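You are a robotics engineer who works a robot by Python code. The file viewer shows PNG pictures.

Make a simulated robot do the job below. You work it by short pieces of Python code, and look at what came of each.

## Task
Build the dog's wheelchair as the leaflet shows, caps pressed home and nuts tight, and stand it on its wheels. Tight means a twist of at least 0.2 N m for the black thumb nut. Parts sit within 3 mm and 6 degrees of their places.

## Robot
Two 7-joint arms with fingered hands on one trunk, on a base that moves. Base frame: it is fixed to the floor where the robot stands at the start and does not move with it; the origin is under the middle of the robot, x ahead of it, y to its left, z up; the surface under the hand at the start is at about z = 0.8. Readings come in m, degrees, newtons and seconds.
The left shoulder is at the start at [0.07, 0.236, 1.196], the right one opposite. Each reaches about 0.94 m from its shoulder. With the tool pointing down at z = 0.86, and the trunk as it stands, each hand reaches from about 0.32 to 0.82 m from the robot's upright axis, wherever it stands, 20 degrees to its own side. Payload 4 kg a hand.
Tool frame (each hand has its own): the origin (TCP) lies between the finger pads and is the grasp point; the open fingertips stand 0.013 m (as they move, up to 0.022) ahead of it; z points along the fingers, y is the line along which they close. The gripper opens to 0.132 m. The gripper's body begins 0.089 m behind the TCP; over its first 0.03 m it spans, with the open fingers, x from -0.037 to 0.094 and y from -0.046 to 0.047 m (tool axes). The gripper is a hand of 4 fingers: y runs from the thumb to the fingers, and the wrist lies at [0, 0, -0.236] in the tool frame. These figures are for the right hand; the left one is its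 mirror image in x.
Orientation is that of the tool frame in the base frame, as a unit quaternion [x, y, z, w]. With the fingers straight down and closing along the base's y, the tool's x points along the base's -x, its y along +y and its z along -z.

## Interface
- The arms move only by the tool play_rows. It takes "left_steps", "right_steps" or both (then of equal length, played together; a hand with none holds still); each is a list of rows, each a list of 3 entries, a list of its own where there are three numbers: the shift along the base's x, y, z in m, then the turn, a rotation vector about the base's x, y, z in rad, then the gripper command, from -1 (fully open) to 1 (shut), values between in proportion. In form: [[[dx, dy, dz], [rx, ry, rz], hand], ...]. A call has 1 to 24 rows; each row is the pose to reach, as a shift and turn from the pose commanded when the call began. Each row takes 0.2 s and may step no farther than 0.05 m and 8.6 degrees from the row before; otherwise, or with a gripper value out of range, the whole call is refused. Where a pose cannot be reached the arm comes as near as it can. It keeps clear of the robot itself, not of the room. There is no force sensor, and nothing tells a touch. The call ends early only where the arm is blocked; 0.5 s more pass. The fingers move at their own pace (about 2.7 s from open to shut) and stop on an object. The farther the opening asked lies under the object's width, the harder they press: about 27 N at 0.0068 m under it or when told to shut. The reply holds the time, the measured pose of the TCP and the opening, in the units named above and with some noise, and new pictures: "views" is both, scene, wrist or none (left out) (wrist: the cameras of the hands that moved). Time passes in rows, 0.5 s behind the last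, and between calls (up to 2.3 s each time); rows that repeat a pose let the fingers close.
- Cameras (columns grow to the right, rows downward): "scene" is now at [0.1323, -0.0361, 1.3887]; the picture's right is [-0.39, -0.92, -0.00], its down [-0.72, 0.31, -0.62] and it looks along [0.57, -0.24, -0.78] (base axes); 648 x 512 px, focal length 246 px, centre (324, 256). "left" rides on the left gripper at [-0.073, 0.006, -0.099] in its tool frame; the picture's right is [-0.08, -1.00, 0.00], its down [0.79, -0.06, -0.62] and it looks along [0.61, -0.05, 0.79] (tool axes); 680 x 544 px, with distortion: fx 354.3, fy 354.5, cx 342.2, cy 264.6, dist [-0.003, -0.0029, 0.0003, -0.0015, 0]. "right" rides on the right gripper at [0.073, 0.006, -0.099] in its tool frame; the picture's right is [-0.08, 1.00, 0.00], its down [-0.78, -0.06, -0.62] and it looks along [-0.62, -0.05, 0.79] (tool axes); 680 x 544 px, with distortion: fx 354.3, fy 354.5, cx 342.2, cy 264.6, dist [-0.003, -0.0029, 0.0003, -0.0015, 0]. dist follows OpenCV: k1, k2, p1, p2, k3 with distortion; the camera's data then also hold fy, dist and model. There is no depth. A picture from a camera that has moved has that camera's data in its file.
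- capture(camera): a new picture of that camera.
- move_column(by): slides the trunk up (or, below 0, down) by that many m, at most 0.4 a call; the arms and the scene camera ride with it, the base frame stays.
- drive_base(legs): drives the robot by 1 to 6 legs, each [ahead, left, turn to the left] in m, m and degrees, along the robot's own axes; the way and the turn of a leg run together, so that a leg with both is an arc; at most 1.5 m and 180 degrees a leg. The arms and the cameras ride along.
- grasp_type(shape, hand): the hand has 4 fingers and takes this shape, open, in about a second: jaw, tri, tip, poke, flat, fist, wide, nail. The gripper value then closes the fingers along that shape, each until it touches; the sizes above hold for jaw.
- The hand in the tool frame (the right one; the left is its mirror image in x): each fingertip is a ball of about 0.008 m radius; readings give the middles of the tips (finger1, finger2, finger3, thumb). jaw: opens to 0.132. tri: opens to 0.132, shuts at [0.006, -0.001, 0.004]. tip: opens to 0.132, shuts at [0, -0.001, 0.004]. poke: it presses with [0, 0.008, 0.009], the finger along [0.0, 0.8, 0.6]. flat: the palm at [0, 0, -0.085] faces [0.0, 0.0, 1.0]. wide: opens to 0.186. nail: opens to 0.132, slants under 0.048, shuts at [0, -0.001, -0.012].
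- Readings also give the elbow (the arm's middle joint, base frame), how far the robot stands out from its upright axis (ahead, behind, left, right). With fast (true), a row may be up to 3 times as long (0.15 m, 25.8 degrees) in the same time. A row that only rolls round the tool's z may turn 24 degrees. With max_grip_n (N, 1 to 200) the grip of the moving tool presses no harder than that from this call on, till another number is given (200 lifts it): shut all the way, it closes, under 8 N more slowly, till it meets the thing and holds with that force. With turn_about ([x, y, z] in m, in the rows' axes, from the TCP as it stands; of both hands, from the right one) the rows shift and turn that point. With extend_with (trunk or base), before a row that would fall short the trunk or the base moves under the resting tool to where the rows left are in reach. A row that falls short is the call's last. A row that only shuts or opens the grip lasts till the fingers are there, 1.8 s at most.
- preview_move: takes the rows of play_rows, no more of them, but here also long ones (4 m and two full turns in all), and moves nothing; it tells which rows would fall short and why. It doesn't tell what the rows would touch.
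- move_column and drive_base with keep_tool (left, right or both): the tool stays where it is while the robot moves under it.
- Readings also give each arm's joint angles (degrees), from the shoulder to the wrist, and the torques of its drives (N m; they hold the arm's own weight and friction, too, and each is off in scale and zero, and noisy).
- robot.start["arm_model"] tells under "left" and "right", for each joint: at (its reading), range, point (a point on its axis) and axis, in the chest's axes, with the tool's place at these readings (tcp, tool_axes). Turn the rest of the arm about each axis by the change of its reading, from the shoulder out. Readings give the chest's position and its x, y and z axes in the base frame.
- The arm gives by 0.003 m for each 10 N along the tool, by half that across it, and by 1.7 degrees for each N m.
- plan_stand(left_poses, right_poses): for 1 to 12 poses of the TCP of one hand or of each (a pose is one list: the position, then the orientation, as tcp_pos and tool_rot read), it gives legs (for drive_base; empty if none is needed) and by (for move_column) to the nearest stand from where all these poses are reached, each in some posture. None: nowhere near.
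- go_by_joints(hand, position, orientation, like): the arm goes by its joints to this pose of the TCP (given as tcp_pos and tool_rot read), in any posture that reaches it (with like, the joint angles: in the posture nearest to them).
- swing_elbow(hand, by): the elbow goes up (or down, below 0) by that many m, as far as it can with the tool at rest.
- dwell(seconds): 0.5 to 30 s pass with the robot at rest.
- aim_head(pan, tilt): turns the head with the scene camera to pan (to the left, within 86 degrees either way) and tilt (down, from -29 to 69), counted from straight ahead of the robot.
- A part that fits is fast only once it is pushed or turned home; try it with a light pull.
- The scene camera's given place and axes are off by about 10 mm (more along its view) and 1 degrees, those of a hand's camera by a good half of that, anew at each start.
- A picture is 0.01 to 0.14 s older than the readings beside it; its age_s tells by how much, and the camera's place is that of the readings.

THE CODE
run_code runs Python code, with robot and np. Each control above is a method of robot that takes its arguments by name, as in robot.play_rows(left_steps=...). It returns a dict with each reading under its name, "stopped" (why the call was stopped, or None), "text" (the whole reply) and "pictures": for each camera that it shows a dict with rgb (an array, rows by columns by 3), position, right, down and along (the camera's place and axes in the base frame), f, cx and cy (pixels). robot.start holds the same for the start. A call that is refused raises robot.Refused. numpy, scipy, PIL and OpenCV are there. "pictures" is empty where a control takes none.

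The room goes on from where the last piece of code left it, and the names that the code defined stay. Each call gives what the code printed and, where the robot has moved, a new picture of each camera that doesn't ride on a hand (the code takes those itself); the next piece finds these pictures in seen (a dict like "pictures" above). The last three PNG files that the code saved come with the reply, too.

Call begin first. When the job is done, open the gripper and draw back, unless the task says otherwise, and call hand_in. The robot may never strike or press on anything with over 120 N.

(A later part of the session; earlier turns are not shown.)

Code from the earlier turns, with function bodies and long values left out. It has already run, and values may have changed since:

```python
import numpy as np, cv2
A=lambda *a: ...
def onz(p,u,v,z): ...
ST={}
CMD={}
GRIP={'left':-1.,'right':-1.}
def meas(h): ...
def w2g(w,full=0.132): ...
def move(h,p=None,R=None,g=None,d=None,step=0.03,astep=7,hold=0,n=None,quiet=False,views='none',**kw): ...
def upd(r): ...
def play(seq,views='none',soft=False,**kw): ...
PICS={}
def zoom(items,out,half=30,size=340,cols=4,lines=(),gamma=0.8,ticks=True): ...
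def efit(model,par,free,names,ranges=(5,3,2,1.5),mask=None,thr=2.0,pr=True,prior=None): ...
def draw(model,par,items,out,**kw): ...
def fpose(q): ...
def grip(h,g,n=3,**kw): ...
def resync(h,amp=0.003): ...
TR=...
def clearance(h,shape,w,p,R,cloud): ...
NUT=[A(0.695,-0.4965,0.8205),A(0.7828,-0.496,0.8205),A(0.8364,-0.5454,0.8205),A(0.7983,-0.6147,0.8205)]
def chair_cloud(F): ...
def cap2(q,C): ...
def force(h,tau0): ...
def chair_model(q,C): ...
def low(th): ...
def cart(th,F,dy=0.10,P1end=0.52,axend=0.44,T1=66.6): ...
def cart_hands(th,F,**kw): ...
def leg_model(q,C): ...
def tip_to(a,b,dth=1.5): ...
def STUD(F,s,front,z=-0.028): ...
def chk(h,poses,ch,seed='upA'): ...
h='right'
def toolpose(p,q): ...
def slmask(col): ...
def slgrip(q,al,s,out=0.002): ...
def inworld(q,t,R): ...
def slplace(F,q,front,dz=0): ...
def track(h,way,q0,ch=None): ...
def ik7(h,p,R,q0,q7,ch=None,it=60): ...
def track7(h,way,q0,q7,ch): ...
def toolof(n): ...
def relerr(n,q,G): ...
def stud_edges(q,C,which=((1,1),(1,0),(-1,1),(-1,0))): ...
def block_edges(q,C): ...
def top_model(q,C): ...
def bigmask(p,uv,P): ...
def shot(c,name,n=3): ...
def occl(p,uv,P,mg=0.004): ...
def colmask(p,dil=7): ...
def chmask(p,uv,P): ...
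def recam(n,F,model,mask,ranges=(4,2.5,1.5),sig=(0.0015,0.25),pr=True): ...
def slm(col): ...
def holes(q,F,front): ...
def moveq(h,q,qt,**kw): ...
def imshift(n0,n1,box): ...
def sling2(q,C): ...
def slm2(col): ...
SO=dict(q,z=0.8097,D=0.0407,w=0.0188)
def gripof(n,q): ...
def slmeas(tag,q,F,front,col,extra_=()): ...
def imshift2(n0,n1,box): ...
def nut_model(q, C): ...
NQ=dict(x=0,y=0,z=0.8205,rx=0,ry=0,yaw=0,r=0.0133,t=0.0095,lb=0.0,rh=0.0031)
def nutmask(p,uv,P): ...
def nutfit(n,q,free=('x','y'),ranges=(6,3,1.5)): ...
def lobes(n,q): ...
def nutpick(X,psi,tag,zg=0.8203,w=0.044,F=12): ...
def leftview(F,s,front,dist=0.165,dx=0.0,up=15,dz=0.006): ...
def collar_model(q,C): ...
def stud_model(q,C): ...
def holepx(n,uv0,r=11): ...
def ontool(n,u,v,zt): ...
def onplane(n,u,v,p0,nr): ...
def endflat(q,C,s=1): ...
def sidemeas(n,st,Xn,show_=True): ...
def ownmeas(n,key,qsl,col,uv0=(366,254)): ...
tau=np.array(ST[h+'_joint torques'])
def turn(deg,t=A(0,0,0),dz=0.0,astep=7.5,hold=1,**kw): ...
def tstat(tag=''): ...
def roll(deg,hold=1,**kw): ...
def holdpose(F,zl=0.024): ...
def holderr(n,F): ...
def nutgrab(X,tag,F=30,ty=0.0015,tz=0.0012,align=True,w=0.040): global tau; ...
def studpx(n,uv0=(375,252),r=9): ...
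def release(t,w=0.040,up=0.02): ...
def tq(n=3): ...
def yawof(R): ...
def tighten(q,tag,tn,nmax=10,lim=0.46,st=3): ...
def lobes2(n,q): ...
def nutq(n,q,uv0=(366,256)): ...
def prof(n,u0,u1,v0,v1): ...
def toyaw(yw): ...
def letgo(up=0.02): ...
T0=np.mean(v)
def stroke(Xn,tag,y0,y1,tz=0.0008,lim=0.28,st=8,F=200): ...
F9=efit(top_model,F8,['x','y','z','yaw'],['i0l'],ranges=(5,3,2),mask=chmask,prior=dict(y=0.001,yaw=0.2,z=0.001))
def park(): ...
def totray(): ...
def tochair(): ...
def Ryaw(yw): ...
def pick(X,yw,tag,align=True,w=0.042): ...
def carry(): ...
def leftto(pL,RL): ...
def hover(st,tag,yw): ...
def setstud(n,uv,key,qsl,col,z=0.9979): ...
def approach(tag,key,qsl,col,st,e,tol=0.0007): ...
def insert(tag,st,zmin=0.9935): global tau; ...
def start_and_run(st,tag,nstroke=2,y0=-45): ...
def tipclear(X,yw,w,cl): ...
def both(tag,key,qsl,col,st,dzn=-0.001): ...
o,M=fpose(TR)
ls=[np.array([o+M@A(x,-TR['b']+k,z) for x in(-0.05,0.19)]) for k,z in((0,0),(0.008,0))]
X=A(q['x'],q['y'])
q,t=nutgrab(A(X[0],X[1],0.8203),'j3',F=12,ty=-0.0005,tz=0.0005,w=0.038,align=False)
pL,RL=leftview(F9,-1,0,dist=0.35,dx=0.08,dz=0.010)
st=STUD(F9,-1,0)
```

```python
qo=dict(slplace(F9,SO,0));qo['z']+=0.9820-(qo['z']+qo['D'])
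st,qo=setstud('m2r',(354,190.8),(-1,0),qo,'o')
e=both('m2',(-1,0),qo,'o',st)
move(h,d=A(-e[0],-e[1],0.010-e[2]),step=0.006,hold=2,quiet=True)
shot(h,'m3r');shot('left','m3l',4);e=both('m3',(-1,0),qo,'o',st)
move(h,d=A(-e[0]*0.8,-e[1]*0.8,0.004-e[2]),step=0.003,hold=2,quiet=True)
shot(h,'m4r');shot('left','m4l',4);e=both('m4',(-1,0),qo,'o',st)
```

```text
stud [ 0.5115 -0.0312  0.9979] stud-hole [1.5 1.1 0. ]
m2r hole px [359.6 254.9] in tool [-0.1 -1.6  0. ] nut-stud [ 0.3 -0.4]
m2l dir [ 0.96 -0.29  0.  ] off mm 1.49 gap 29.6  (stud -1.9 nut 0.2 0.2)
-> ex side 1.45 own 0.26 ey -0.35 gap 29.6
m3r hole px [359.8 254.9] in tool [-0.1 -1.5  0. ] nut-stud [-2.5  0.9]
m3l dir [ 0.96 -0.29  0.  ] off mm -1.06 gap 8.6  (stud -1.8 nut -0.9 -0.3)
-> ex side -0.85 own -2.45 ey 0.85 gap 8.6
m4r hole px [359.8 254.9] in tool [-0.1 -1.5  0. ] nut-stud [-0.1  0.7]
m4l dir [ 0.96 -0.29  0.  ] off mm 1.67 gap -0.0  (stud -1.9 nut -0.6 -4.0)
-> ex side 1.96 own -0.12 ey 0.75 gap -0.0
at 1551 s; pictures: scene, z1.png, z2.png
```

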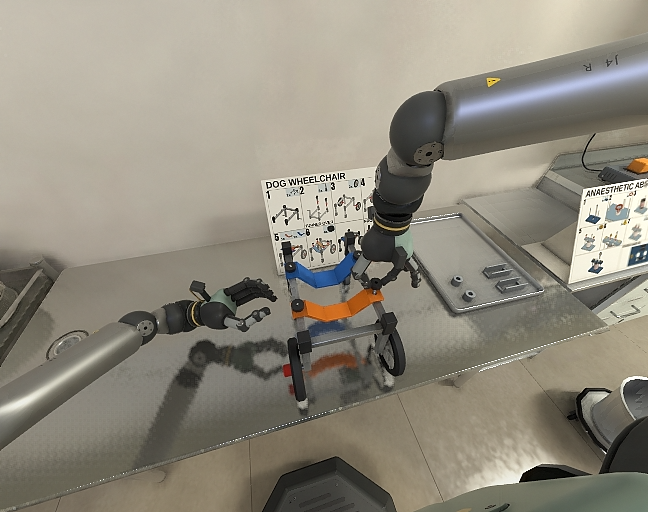

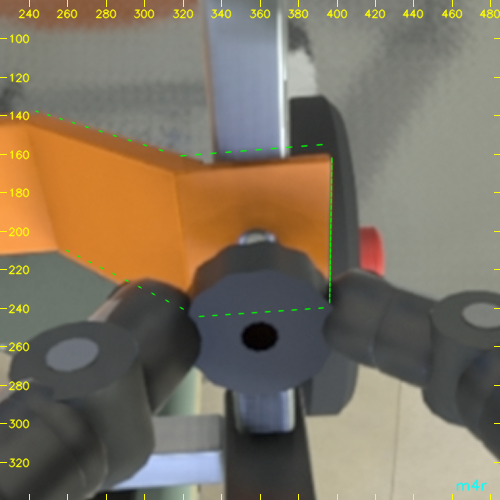

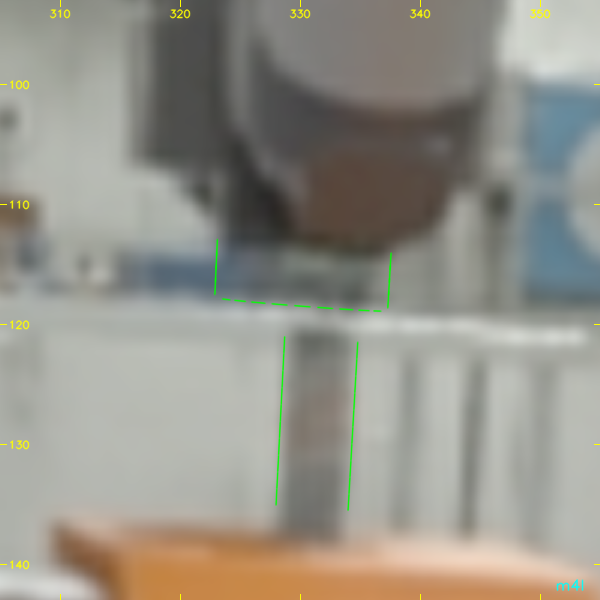

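```python
move(h,d=A(-0.0015,-0.0006,-0.0025),step=0.003,hold=2,quiet=True)
shot(h,'m5r');shot('left','m5l',4)
qo2=efit(lambda q,C:endflat(q,C,-1),dict(qo,x=qo['x']-0.001),['x','y'],['m5r'],ranges=(8,4,2,1.5),mask=slm2('o'))
Xn,e,m1=ownmeas('m5r',(-1,0),qo2,'o',uv0=(360,255))
draw(m1,None,[('m5r',(355,210),90)],'z1.png',size=500);zoom([('m5l',(331,116),25)],'z2.png',size=600,gamma=0.6)
```

```text
n 33 mad px 0.24 {'x': 0.5156, 'y': 0.0523}
m5r hole px [359.8 254.9] in tool [-0.1 -1.5  0. ] nut-stud [-0.9 -0.4]
at 1552 s; pictures: scene, z1.png, z2.png
```

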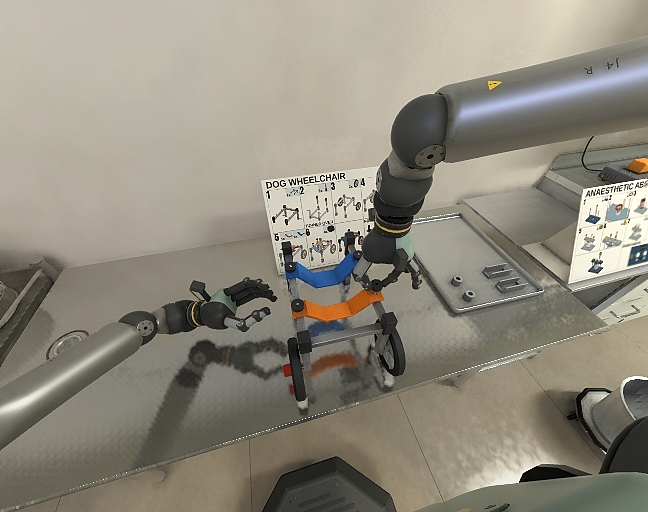

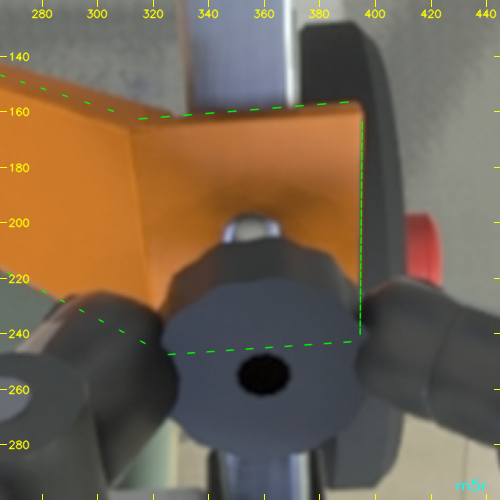

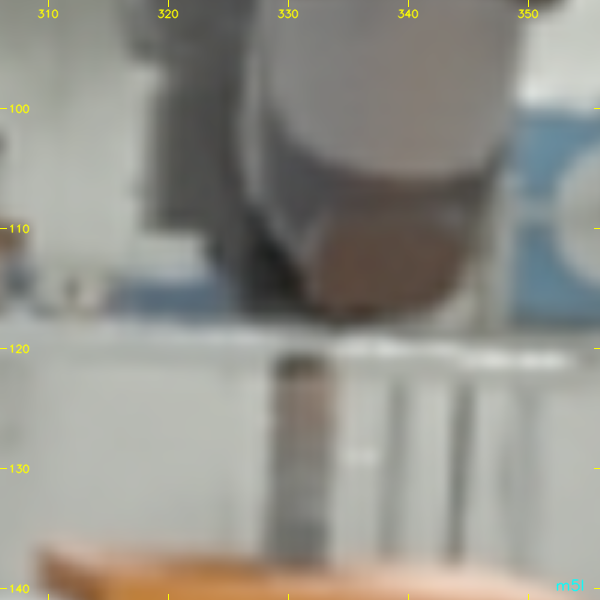

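```python
move(h,d=A(0.0005,0.0003,-0.001),quiet=True)
def insert(tag,st,zmin=0.9935):
    global tau
    tau=np.array(ST[h+'_joint torques']);its=[];i=0;h0=None
    while CMD[h][0][2]>zmin:
        z=CMD[h][0][2];move(h,d=A(0,0,-0.002 if z>1.002 else -0.001),step=0.001,hold=1,quiet=True);f=force(h,tau)
        shot('left',tag+'l%d'%i,1);shot(h,tag+'r%d'%i,1);hp=holepx(tag+'r%d'%i,(360,255));h0=hp if h0 is None else h0
        print(i,round(CMD[h][0][2],4),meas(h)[0],np.round(f,1),np.round(hp,1));its.append((tag+'l%d'%i,st-A(0,0,0.005),30));i+=1
        if f[2]<-3 or (meas(h)[0][2]>1.005 and np.hypot(hp[0]-h0[0],hp[1]-h0[1])>4): break
    zoom([its[min(2,len(its)-1)],its[len(its)//2],its[-1],(tag+'r%d'%(i-1),(365,250),70)],'z1.png',size=390,gamma=0.6)
insert('m6',st)
```

```text
0 1.0131 [ 0.5126 -0.0338  1.0131] [-0.7 -0.   1.3] [359.8 254.9]
1 1.0111 [ 0.5121 -0.0335  1.0111] [-0.9 -0.7  0.9] [359.9 254.9]
2 1.0091 [ 0.5116 -0.0341  1.0091] [-0.5 -0.6  1.5] [361.2 254.9]
3 1.0071 [ 0.5118 -0.0334  1.0071] [-0.4 -0.6  1.6] [361.3 254.9]
4 1.0051 [ 0.5114 -0.034   1.0041] [ 0.1 -0.2  0. ] [361.2 255. ]
5 1.0031 [ 0.5123 -0.0352  1.0035] [-0.6 -0.1  1.8] [361.3 255. ]
6 1.0011 [ 0.5113 -0.034   1.0009] [-0.9 -0.3  2. ] [361.9 257.6]
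7 1.0001 [ 0.5126 -0.0342  1.0003] [-0.1  0.1  0.4] [361.6 258.4]
8 0.9991 [ 0.5102 -0.0341  0.9991] [-0.  -1.1  0.5] [361.5 258.5]
9 0.9981 [ 0.5102 -0.0342  0.9987] [-0.3 -1.9 -1.5] [361.5 258.8]
10 0.9971 [ 0.5102 -0.0333  0.9972] [-2.6 -1.7 -1. ] [361.6 258.8]
11 0.9961 [ 0.5102 -0.0333  0.997 ] [-2.7 -1.4 -2.5] [362.  259.1]
12 0.9951 [ 0.5104 -0.0334  0.9967] [-0.8 -1.4 -5.6] [361.9 259.8]
at 1561 s; pictures: scene, z1.png
```

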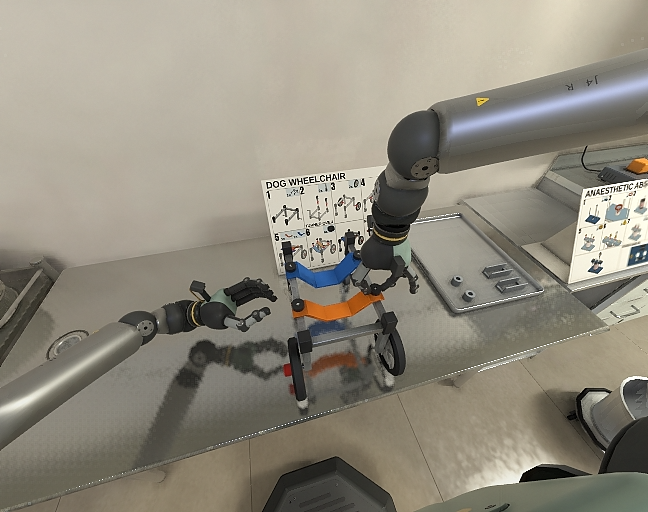

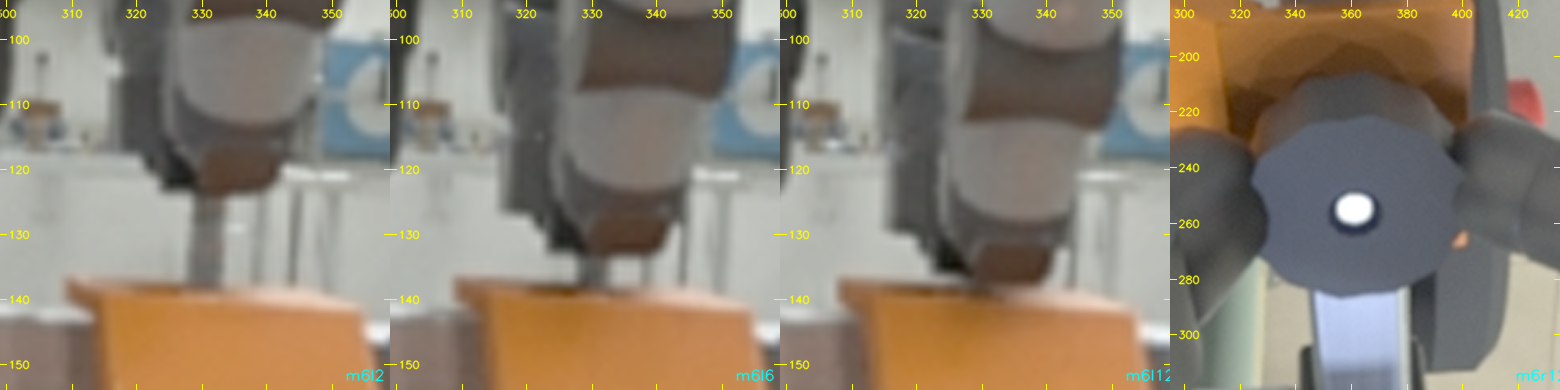

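```python
move(h,d=A(0,0,0.0004),quiet=True)
start_and_run(st,'m7')
```

```text
started p [ 0.511  -0.0332  0.9981] j7 -72.9 tq 0.14 lag 0.2 F [-1.  -2.1 -2.7] tips [[0.0, 16.7, 5.1], [0.6, -19.1, 2.9]]
grip right 0.0429 [[0.0233, 0.0983, -0.0084], [0.0004, 0.028, 0.0043], [-0.023, 0.1022, -0.0122], [0.0003, -0.0311, 0.003]] [0.5112, -0.035, 0.9963]
grip right 0.0401 [[0.0229, 0.0274, 0.0051], [-0.0002, 0.0283, 0.0058], [-0.0234, 0.0278, 0.0048], [0.0002, -0.0298, 0.004]] [0.511, -0.034, 1.032]
lobes -14.1 turn 11.2
0 nut in tool [-1.5  0.6 20.8] [0. 0. 0.]
1 nut in tool [-3.8  1.   5.7] [ 0.6  0.3 -1.2]
2 nut in tool [-1.7  0.3  2. ] [ 0.1  0.4 -1.1]
3 nut in tool [-0.3 -1.   0.2] [ 0.   0.2 -0.8]
grip right 0.0132 [[0.0234, 0.0088, 0.0051], [-0.0003, 0.0195, 0.0055], [-0.0229, 0.0052, 0.0049], [0.0002, -0.0181, 0.0018]] [0.506, -0.0345, 0.9992]
grip p [ 0.506  -0.0345  0.9992] j7 -136.9 tq 0.11 lag 0.3 F [-0.7 -0.5  1.5] tips [[-0.3, 19.5, 5.5], [0.2, -18.1, 1.8]]
[np.float64(-0.0), np.float64(-0.0), np.float64(-0.02), np.float64(0.01), np.float64(-0.01), np.float64(0.05)] p [ 0.5033 -0.0363  0.9989] j7 150.0 tq 0.13 lag 0.1 F [0.8 2.9 0. ] tips [[0.9, 20.5, 4.4], [-0.1, -17.5, 2.8]]
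lobes -11.9 turn 9.3
0 nut in tool [-1.7 -0.2 20. ] [0. 0. 0.]
1 nut in tool [ 0.2 -0.3  7.1] [ 0.1  0.2 -0.2]
2 nut in tool [-3.8  0.4 -0.6] [-0.1 -0.1  0.8]
3 nut in tool [-1.9 -0.6  2.3] [-0.1  0.5 -0.3]
grip right 0.0101 [[0.0226, 0.0034, 0.0047], [-0.0007, 0.0194, 0.0063], [-0.0233, 0.0037, 0.0049], [0.0001, -0.0207, 0.0045]] [0.5048, -0.0326, 0.9984]
grip p [ 0.5048 -0.0326  0.9984] j7 -138.6 tq 0.07 lag 0.1 F [-0.5 -0.4  1.4] tips [[-0.7, 19.4, 6.3], [0.1, -20.7, 4.5]]
[np.float64(-0.02), np.float64(0.01), np.float64(0.03), np.float64(-0.0), np.float64(0.02), np.float64(0.02)] p [ 0.5033 -0.0344  0.9974] j7 148.0 tq 0.1 lag 0.0 F [ 0.1 -0.1  2.6] tips [[-0.3, 20.9, 5.5], [-0.3, -16.6, 3.0]]
at 1623 s; pictures: scene, z1.png
```

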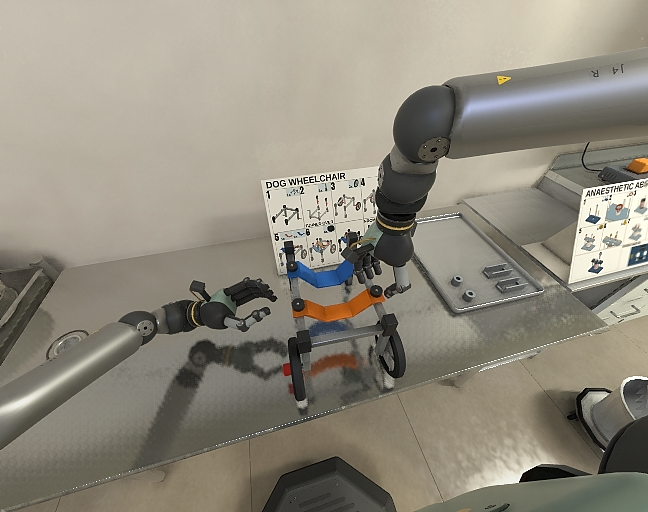

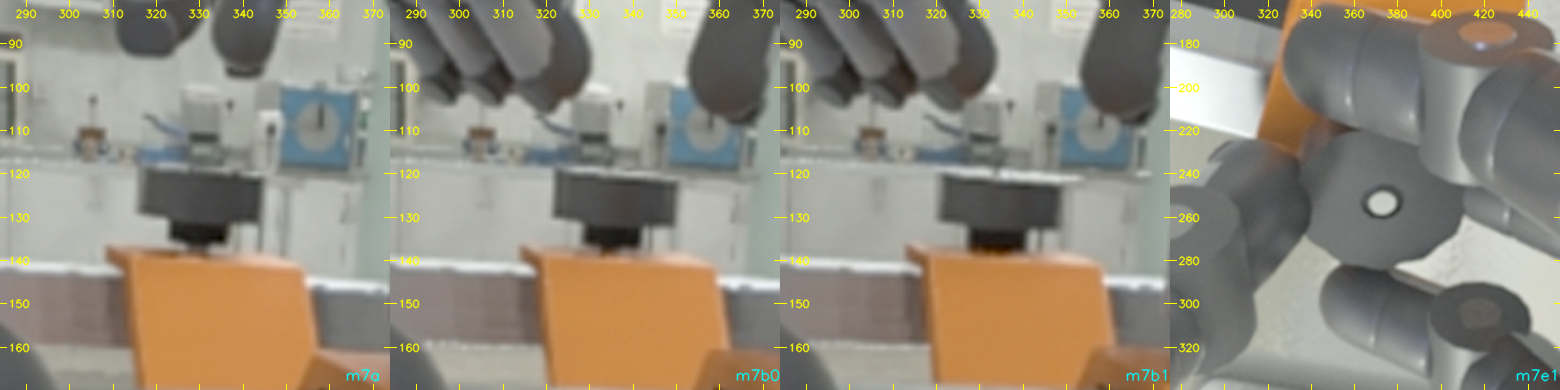

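```python
move(h,d=A(0,0,0.04),step=0.02,quiet=True);roll(-130-ST['right_joint angles'][6])
upd(robot.grasp_type(shape='tip',hand='right'));GRIP[h]=-1;grip(h,w2g(0.042),n=9)
F10=dict(F9,x=F9['x']-0.003,y=F9['y']+0.001)
pH,RH=holdpose(F10)
move('left',d=A(0,0.02,0),quiet=True)
move('left',p=pH-RH.apply(A(0,0,0.09)),R=RH,g=w2g(0.052),step=0.015,astep=4,hold=1)
move('left',p=pH-RH.apply(A(0,0,0.05)),step=0.015,hold=2);shot('left','n3l');shot(h,'n3r')
F10=efit(top_model,F10,['x','y','z','yaw'],['n3l','n3r'],ranges=(8,5,3,2),mask=chmask,prior=dict(z=0.001))
draw(top_model,F10,[('n3l',(380,240),260),('n3r',(340,272),272)],'z1.png',size=750)
```

```text
grip right 0.0427 [[0.0228, 0.1019, -0.0106], [-0.0004, 0.0289, 0.0053], [-0.0231, 0.0996, -0.0106], [-0.0005, -0.0308, 0.003]] [0.5066, -0.0337, 1.0651]
left p [0.7068 0.2113 0.9446] err mm [-1.7 -2.3 -0.2] rot err [-0.2 -0.1 -0. ] w 0.0511 q [58.6, 34.6, -77.1, 62.1, -23.9, 62.3, 134.6] stop None
left p [0.7062 0.1735 0.9453] err mm [ 0.7 -0.2  0.5] rot err [-0.2  0.   0. ] w 0.0511 q [58.1, 31.1, -75.8, 62.5, -24.1, 58.4, 134.8] stop None
n 156 mad px 0.7 {'x': 0.4409, 'y': 0.0594, 'z': 0.9708, 'yaw': -5.5304}
at 1636 s; pictures: scene, z1.png
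```

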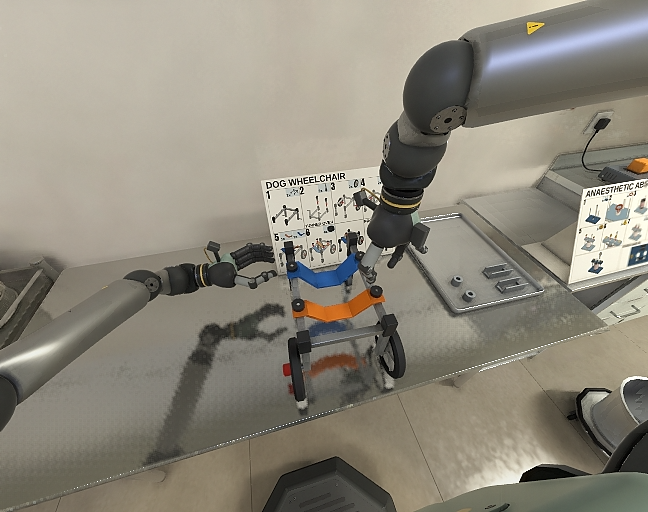

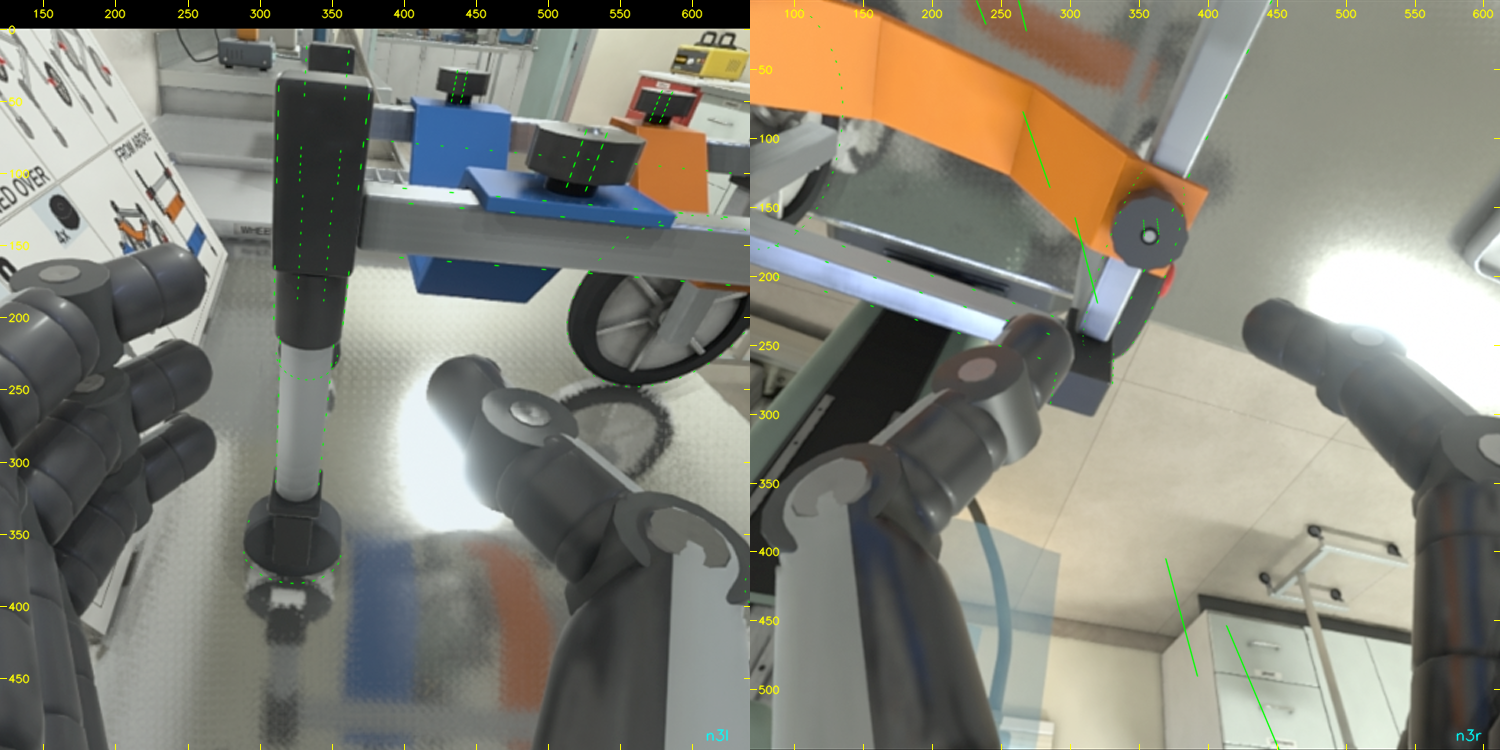

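```python
pH,RH=holdpose(F10);e=holderr('n3l',F10);print(e)
tl=np.array(ST['left_joint torques'])
move('left',d=e-RH.apply(A(0,0,0.014)),R=RH,step=0.01,hold=1,quiet=True);shot('left','n4l')
F10=efit(top_model,F10,['x','y','z','yaw'],['n4l'],ranges=(6,4,2),mask=chmask,prior=dict(y=0.002,yaw=0.3,z=0.001));e=holderr('n4l',F10);print(e)
move('left',d=e,step=0.006,hold=2,quiet=True);shot('left','n5l')
F10=efit(top_model,F10,['x','y','z','yaw'],['n5l'],ranges=(5,3,2),mask=chmask,prior=dict(y=0.002,yaw=0.3,z=0.001));e=holderr('n5l',F10);print(e,np.round(force('left',tl),1))
zoom([('f2l',(400,220),230),('n5l',(400,220),230)],'z1.png',size=700)
```

```text
[-0.0008 -0.0511  0.0005]
n 98 mad px 0.48 {'x': 0.4404, 'y': 0.0582, 'z': 0.9701, 'yaw': -5.7266}
[-0.0002 -0.0152  0.0007]
n 94 mad px 0.48 {'x': 0.4388, 'y': 0.0573, 'z': 0.9698, 'yaw': -5.8588}
[-0.0006 -0.0037 -0.0008] [ 1.  -3.   0.3]
at 1639 s; pictures: scene, z1.png
```

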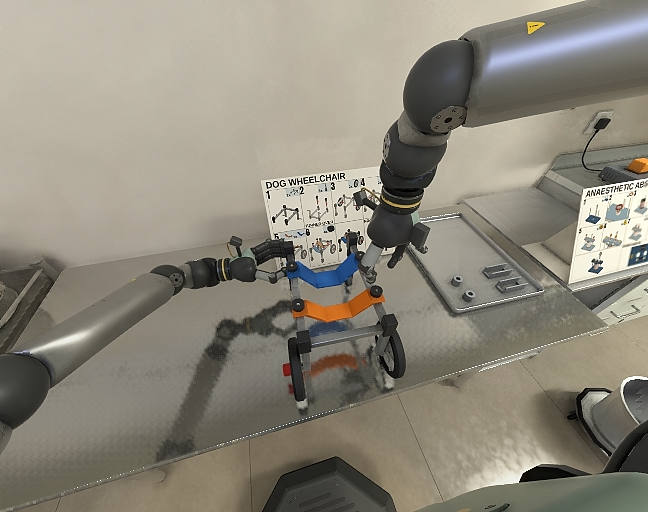

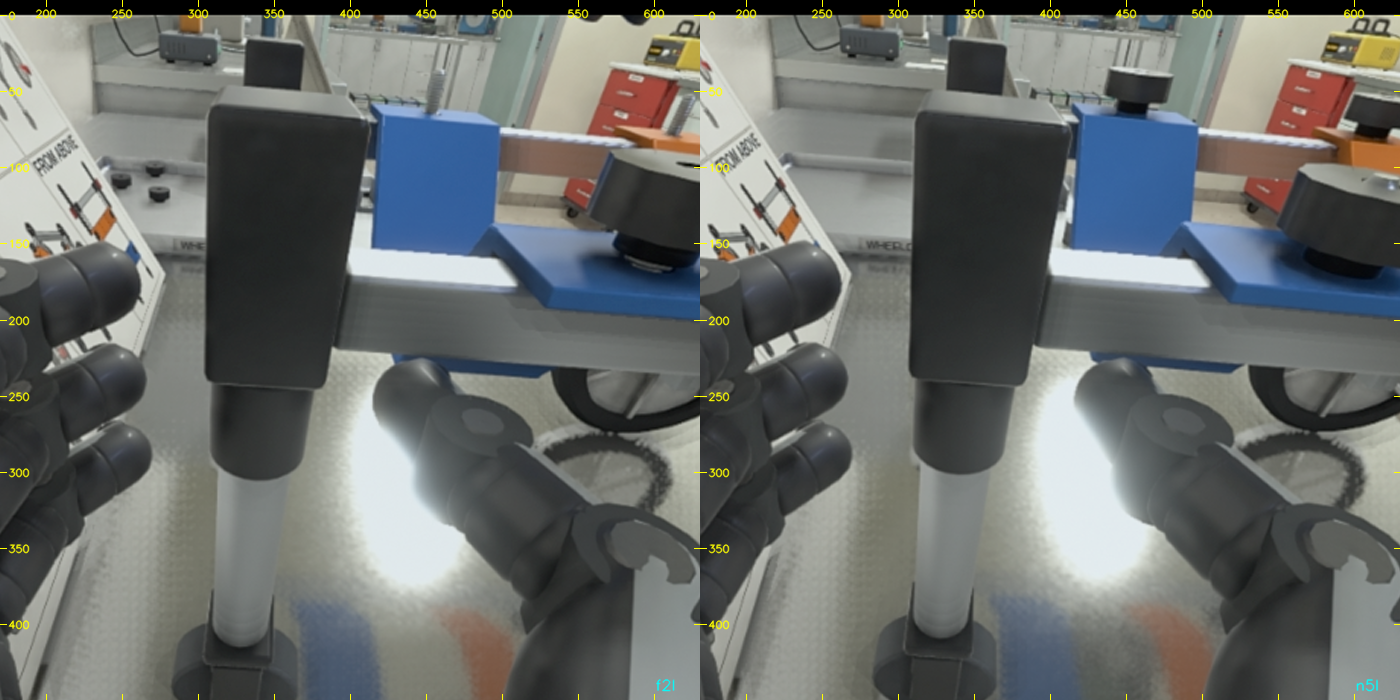

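```python
move('left',d=e*0.8,step=0.003,hold=1,quiet=True)
grip('left',1,n=4,max_grip_n=20);shot('left','n6l');print(np.round(force('left',tl),1))
F10=efit(top_model,F10,['x','y','z','yaw'],['n6l'],ranges=(5,3,2),mask=chmask,prior=dict(y=0.002,yaw=0.3,z=0.001));print(holderr('n6l',F10))
def airbase():
    toyaw(-54);v=[]
    for i in range(9): turn(8,A(0,0,0),0,astep=4);v.append(ST['right_joint torques'][6])
    print('air',round(np.mean(v),3));return np.mean(v)
import io,contextlib
def stroke(Xn,tag,y0=-54,y1=-128,tz=0.0008,lim=0.28,st=8,F=200):
    toyaw(y0);buf=io.StringIO()
    with contextlib.redirect_stdout(buf): q,t=nutgrab(Xn,tag,F=F,ty=0.0,tz=tz,w=0.042,align=False)
    w=ST['right_gripper_width']
    if not 0.018<w<0.028 or np.hypot(t[0],t[1])>0.003: print(buf.getvalue());raise RuntimeError('bad grip')
    tn=A(t[0],0.0003,0);out=[];span=(y0-y1)%360;done=0;ok=False
    while done<span-0.1:
        s=min(span-done,st);turn(s,tn,0,astep=4);done+=s;out.append(ST['right_joint torques'][6]-T0)
        if len(out)>=4 and np.mean(out[-3:])>lim or out[-1]>lim+0.15: ok=True;break
    shot(h,tag+'e',2);print(tag,'t',np.round(t*1000,1),'w',w,ST['right_gripper_width'],'net',np.round(out,2),'mean %.3f'%np.mean(out[1:]),'turned',round(done),'F',np.round(force(h,tau),1))
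    return ok,q
def letgo(up=0.02):
    p,R=CMD[h];play({h:[(p,R,w2g(0.042))]*6});move(h,d=A(0,0,up),step=0.008,quiet=True)
def tightall(X,tag,n,k0=0):
    X=np.array(X)
    for k in range(k0,k0+n):
        ok,q=stroke(X,tag+str(k));letgo();X[:2]=q['x'],q['y'];X[2]=max(0.996,X[2]-0.0002)
        if ok: break
    zoom([(tag+'%dg'%k,(365,255),70),(tag+'%de'%k,(365,255),70)],'z1.png',size=450,gamma=0.6)
    return ok,X
Xrr=STUD(F10,-1,0);Xrr[2]=0.9969
move(h,p=Xrr+A(0,0,0.04),quiet=True);T0=airbase()
ok,Xrr=tightall(Xrr,'r',5);print(ok)
```

```text
grip left 0.0156 [[-0.0229, 0.0166, 0.0043], [0.0003, 0.0157, 0.0061], [0.0228, 0.0142, 0.005], [-0.0007, -0.0171, 0.0031]] [0.7036, 0.1174, 0.9447]
[ 0.3 -2.8  0.2]
n 76 mad px 0.41 {'x': 0.439, 'y': 0.0573, 'z': 0.9691, 'yaw': -5.8259}
[ 0.0005 -0.0002  0.0002]
air 0.084
r0 t [0.5 0.2 0.5] w 0.0229 0.0219 net [-0.    0.02  0.03 -0.03  0.02 -0.02  0.01 -0.03 -0.03  0.01] mean -0.007 turned 74 F [1.6 1.9 1.1]
r1 t [-0.  -0.1  0.3] w 0.0213 0.0215 net [ 0.04  0.06  0.07  0.04  0.05  0.02  0.07  0.01  0.07 -0.03] mean 0.036 turned 74 F [-1.7 -0.4  0.2]
r2 t [0.6 0.3 0. ] w 0.0231 0.0226 net [ 0.05  0.06 -0.02 -0.02  0.07  0.02 -0.    0.01  0.06  0.07] mean 0.023 turned 74 F [ 0.3 -0.9  0.5]
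r3 t [-0.   0.1  0.5] w 0.0231 0.0227 net [0.06 0.07 0.08 0.01 0.08 0.04 0.06 0.05 0.06 0.04] mean 0.050 turned 74 F [-1.3 -1.4  3.4]
r4 t [-0.  -0.4  0.3] w 0.0219 0.0221 net [-0.01  0.06  0.09  0.08  0.1   0.1   0.1   0.08  0.09  0.1 ] mean 0.084 turned 74 F [ 0.3 -1.2  0.4]
False
at 1746 s; pictures: scene, z1.png
```

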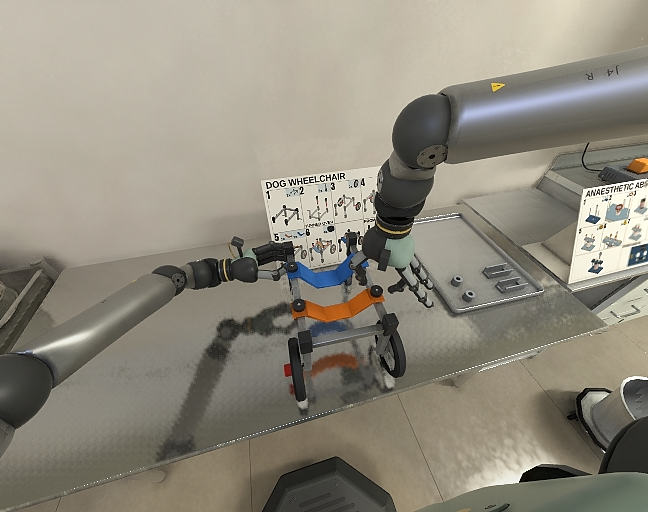

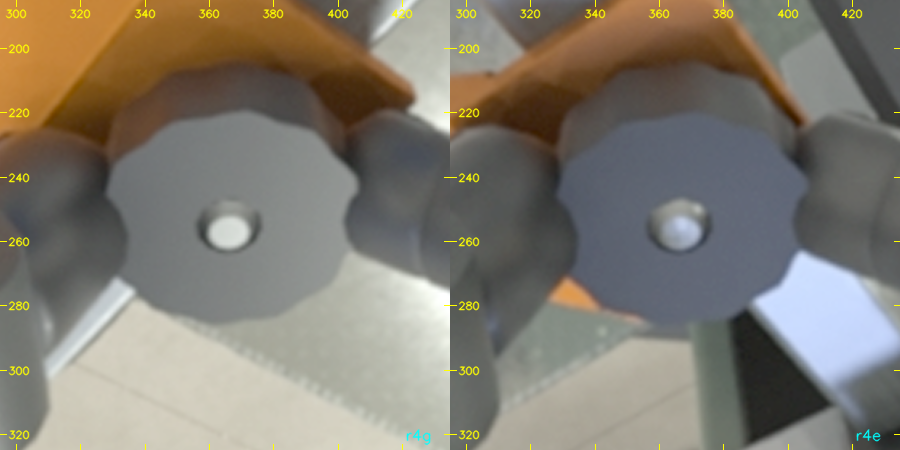

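```python
ok,Xrr=tightall(Xrr,'r',6,5);print(ok)
```

```text
r5 t [-0.6 -0.4  1.7] w 0.022 0.0214 net [0.03 0.03 0.08 0.07 0.1  0.11 0.07 0.04 0.09 0.11] mean 0.073 turned 74 F [ 0.8 -1.1  2.4]
r6 t [-0.3 -0.4  1. ] w 0.0199 0.0199 net [0.06 0.09 0.06 0.13 0.07 0.08 0.14 0.15 0.09 0.13] mean 0.100 turned 74 F [ 0.3 -0.9  4.5]
r7 t [-0.3  0.5  0.6] w 0.0218 0.021 net [0.05 0.14 0.14 0.17 0.17 0.19 0.21 0.18 0.2  0.21] mean 0.174 turned 74 F [-0.9 -0.7  3. ]
r8 t [-0.8 -0.2  1.5] w 0.0226 0.0216 net [0.21 0.24 0.26 0.26 0.28 0.29 0.23 0.15 0.23 0.26] mean 0.240 turned 74 F [-2.7 -0.3 -0.1]
r9 t [ 0.2 -0.  -0.1] w 0.0196 0.0198 net [0.21 0.36 0.34 0.41] mean 0.366 turned 32 F [ 0.8 -0.9 -0.8]
True
at 1835 s; pictures: scene, z1.png
```

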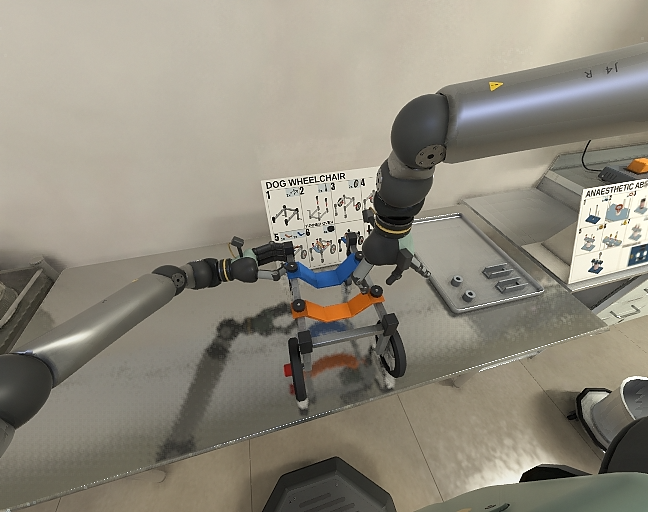

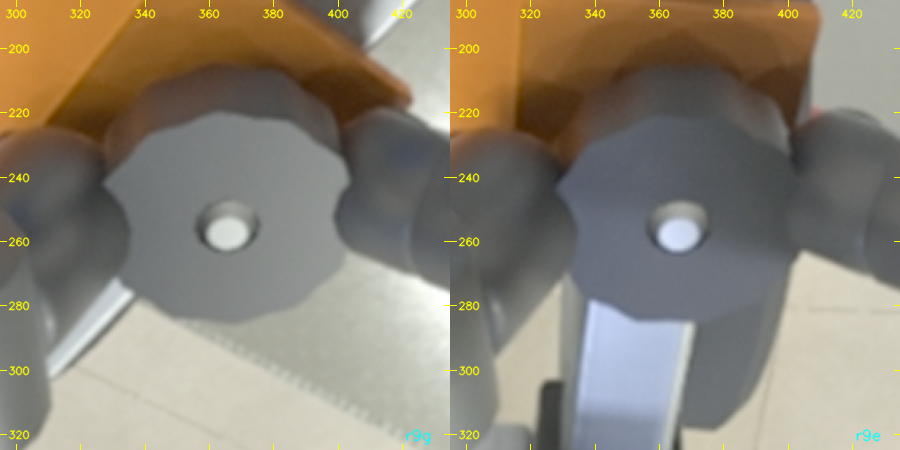

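```python
Xfr=STUD(F10,-1,1);Xfr[2]=0.9969
move(h,d=A(0,0,0.03),quiet=True);move(h,p=Xfr+A(0,0,0.05),step=0.02,quiet=True);T0=airbase()
ok,Xfr=tightall(Xfr,'s',12);print(ok)
```

```text
air 0.066
s0 t [ 0.3 -0.6  1.2] w 0.0214 0.0213 net [0.07 0.08 0.07 0.05 0.07 0.02 0.04 0.08 0.   0.06] mean 0.057 turned 74 F [ 0.1 -0.7  3.9]
s1 t [0.3 0.6 0.9] w 0.0224 0.0216 net [ 0.02  0.02  0.    0.08  0.09  0.04  0.07 -0.01  0.06  0.07] mean 0.051 turned 74 F [-0.  -1.2  5.1]
s2 t [ 0.8 -0.2 -0.4] w 0.0235 0.0223 net [ 0.03  0.05  0.02  0.08  0.04  0.05  0.08 -0.02  0.04  0.09] mean 0.052 turned 74 F [-0.1 -2.1  0.7]
s3 t [-0.3  0.3  1.1] w 0.0199 0.0201 net [0.05 0.05 0.11 0.04 0.04 0.06 0.06 0.07 0.04 0.06] mean 0.063 turned 74 F [-0.5 -0.4  2.7]
s4 t [-0.4 -0.1  2.7] w 0.0217 0.0214 net [0.07 0.07 0.   0.08 0.01 0.07 0.09 0.06 0.03 0.1 ] mean 0.061 turned 74 F [ 0.8 -1.1  3.4]
s5 t [-1.   0.4  1.9] w 0.0229 0.0222 net [0.06 0.05 0.11 0.02 0.06 0.02 0.08 0.09 0.11 0.06] mean 0.071 turned 74 F [-0.8  0.1  4.9]
s6 t [0.  0.2 0.2] w 0.0258 0.0258 net [0.04 0.12 0.14 0.12 0.07 0.11 0.14 0.11 0.16 0.13] mean 0.127 turned 74 F [-2.4 -2.7  5.2]
s7 t [-0.4 -0.6  1.1] w 0.0231 0.0206 net [0.07 0.14 0.1  0.13 0.15 0.17 0.2  0.18 0.22 0.22] mean 0.172 turned 74 F [-0.3 -0.9  4.4]
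s8 t [ 0.5  0.4 -0. ] w 0.0227 0.0227 net [0.16 0.21 0.17 0.27 0.26 0.29 0.32] mean 0.258 turned 56 F [ 0.6 -1.7  4.3]
True
at 2020 s; pictures: scene, z1.png
```

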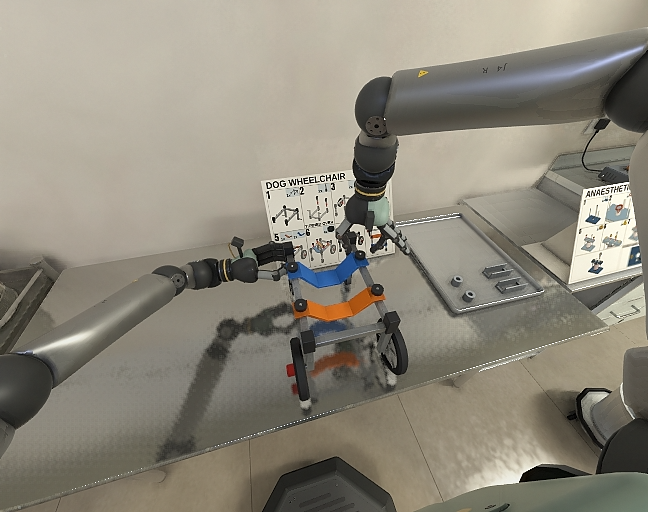

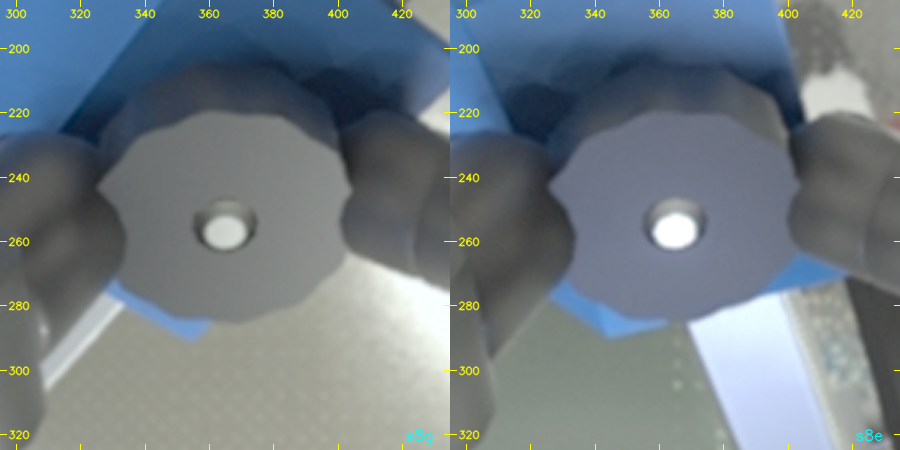

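```python
T0=0.084
ok,q=stroke(Xfr,'s9',lim=0.31);letgo();print(ok)
shot('left','n7l')
F11=efit(top_model,F10,['x','y','z','yaw'],['n7l'],ranges=(10,6,3,2),mask=chmask,prior=dict(z=0.001));print(holderr('n7l',F11),np.round(force('left',tl),1),ST['left_fingertips'])
Xrl=STUD(F11,1,0);Xrl[2]=0.9969;print(Xrl,Xfr,STUD(F11,-1,1))
move(h,d=A(0,0,0.04),quiet=True);move(h,p=Xrl+A(0,0,0.05),step=0.02,hold=2,quiet=True);shot(h,'n7r')
draw(top_model,F11,[('n7l',(400,240),270),('n7r',(340,272),272)],'z1.png',size=700)
```

```text
s9 t [ 0.2 -0.2  0.5] w 0.0193 0.0196 net [0.26 0.29 0.27 0.35 0.34] mean 0.308 turned 40 F [ 2.   0.5 -0. ]
True
n 74 mad px 0.45 {'x': 0.4404, 'y': 0.0546, 'z': 0.9696, 'yaw': -4.795}
[0.0007 0.0016 0.0006] [ 0.7 -3.2  0.1] [[-0.023, 0.0163, 0.006], [0.0003, 0.0157, 0.0061], [0.0229, 0.0146, 0.0055], [-0.0001, -0.0177, 0.0029]]
[0.5222 0.133  0.9969] [ 0.6204 -0.0475  0.996 ] [ 0.6176 -0.0456  0.9976]
at 2037 s; pictures: scene, z1.png
```

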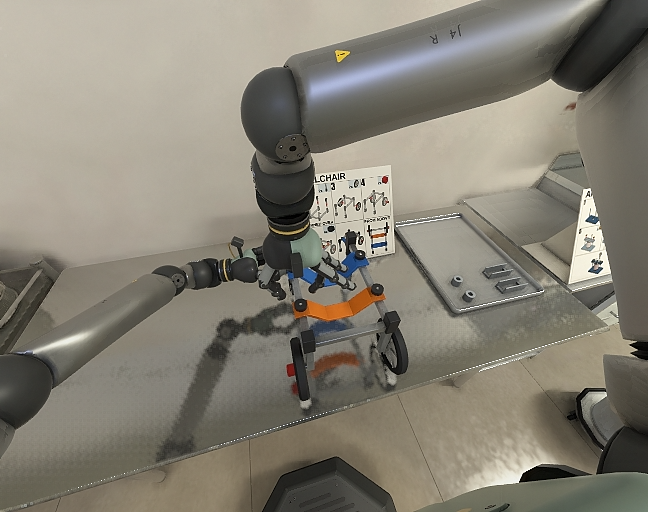

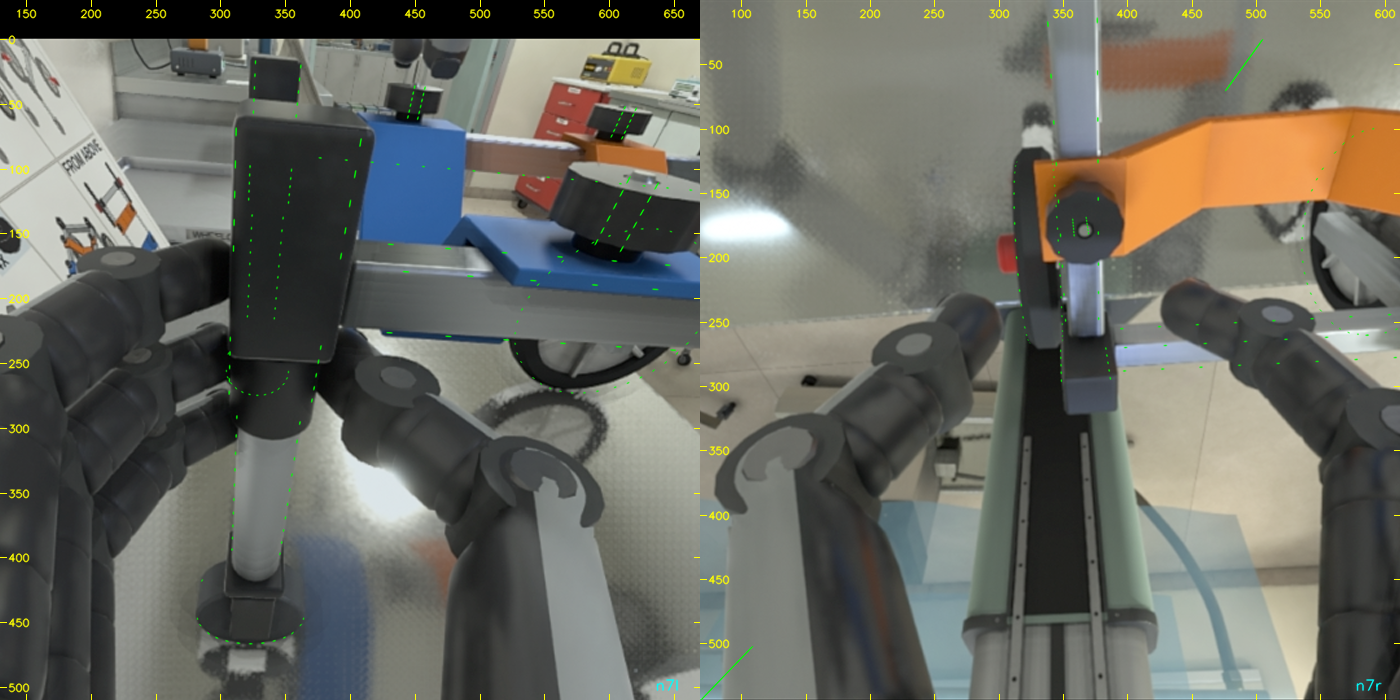

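```python
Xrl=onz(PICS['n7r'],367,178.5,0.9969);print(Xrl)
move(h,p=Xrl+A(0,0,0.04),quiet=True);airbase();T0=0.084
def tightall(X,tag,n,k0=0,lim=0.30):
    X=np.array(X)
    for k in range(k0,k0+n):
        ok,q=stroke(X,tag+str(k),lim=lim);letgo();X[:2]=q['x'],q['y'];X[2]=max(0.996,X[2]-0.0002)
        if ok: break
    zoom([(tag+'%dg'%k,(365,255),70),(tag+'%de'%k,(365,255),70)],'z1.png',size=450,gamma=0.6)
    return ok,X
ok,Xrl=tightall(Xrl,'t',12);print(ok)
```

```text
[0.524  0.1315 0.9969]
air 0.099
t0 t [0.4 0.1 1.3] w 0.0217 0.0216 net [ 0.01  0.05  0.05  0.06  0.07  0.05  0.04  0.02  0.02 -0.01] mean 0.035 turned 74 F [0.4 1.6 3. ]
t1 t [-0.3  0.1  1.3] w 0.0204 0.0203 net [ 0.09 -0.02  0.03  0.01  0.05 -0.    0.03 -0.01  0.03  0.04] mean 0.014 turned 74 F [ 0.8 -1.6  3.4]
t2 t [-0.4 -0.4  1.7] w 0.0228 0.0223 net [ 0.01  0.03  0.02 -0.03  0.04  0.04  0.03  0.08  0.06  0.07] mean 0.034 turned 74 F [-2.  -0.4 -1.3]
t3 t [0.3 0.6 0.4] w 0.021 0.0209 net [-0.    0.03 -0.01  0.05  0.04  0.06  0.04  0.02  0.03  0.04] mean 0.029 turned 74 F [-1.1 -1.1  5.6]
t4 t [ 1.  -0.1  1.8] w 0.0224 0.0224 net [0.09 0.09 0.08 0.08 0.07 0.07 0.05 0.05 0.05 0.08] mean 0.065 turned 74 F [ 2.2 -2.8  1.4]
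t5 t [ 1.9  0.4 -0.8] w 0.0233 0.0231 net [0.06 0.07 0.09 0.03 0.07 0.1  0.03 0.11 0.11 0.12] mean 0.077 turned 74 F [-1.8 -0.9 -1.9]
t6 t [ 0.  -0.3  0.7] w 0.0225 0.0228 net [0.06 0.09 0.02 0.09 0.03 0.09 0.12 0.04 0.13 0.14] mean 0.079 turned 74 F [-0.9 -2.   3.4]
t7 t [ 0.3 -0.2  0.6] w 0.024 0.0221 net [0.05 0.09 0.12 0.14 0.14 0.12 0.17 0.18 0.18 0.2 ] mean 0.145 turned 74 F [ 1.7 -1.4  3.7]
t8 t [0.5 0.1 0.1] w 0.0219 0.0219 net [0.21 0.22 0.22 0.22 0.21 0.17 0.26 0.3  0.19 0.3 ] mean 0.228 turned 74 F [0.1 0.6 1.6]
t9 t [-0.6  0.1  0.6] w 0.0223 0.0217 net [0.12 0.26 0.31 0.34 0.33] mean 0.306 turned 40 F [ 0.3 -1.1  2.4]
True
at 2230 s; pictures: scene, z1.png
```

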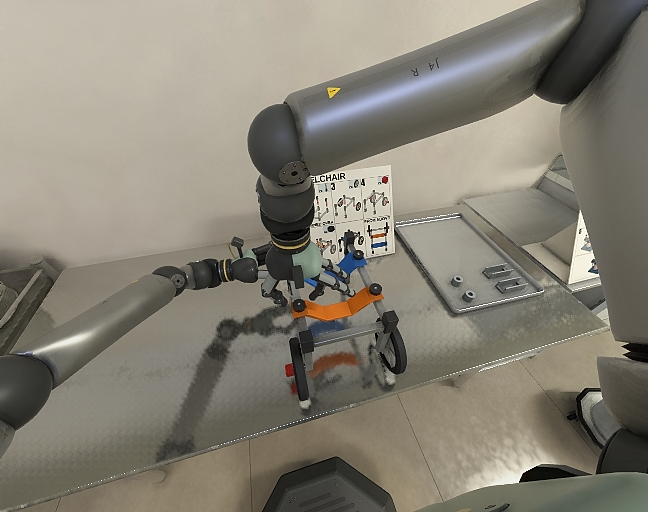

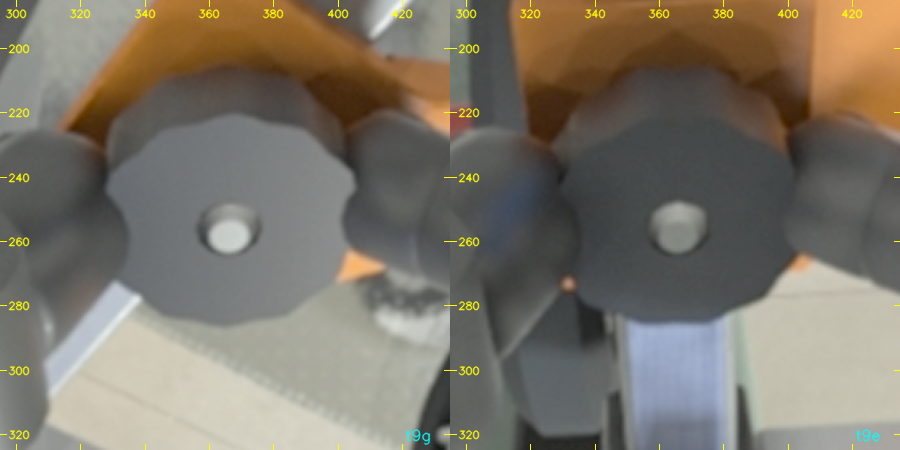

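```python
Xfl=STUD(F11,1,1);Xfl[2]=0.9961
move(h,d=A(0,0,0.035),quiet=True);move(h,p=Xfl+A(0,0,0.05),R=Ryaw(-75),step=0.02,hold=2,quiet=True);shot(h,'n8r')
q,t,_=nutfit('n8r',dict(NQ,x=Xfl[0],y=Xfl[1],z=0.996),ranges=(10,6,3,1.5));Xfl[:2]=q['x'],q['y'];print(Xfl)
ok,q=stroke(Xfl,'u9',y0=-62,y1=-120,lim=0.30,st=5);letgo(0.03);print(ok)
draw(nut_model,q,[('n8r',Xfl,60),('u9g',(365,255),70),('u9e',(365,255),70)],'z1.png',size=450,gamma=0.6)
```

```text
[0.6347 0.1285 0.9961]
u9 t [ 0.6 -0.5  0.4] w 0.0213 0.0211 net [0.17 0.31 0.47] mean 0.386 turned 15 F [-2.1  0.3 -1.3]
True
at 2246 s; pictures: scene, z1.png
```

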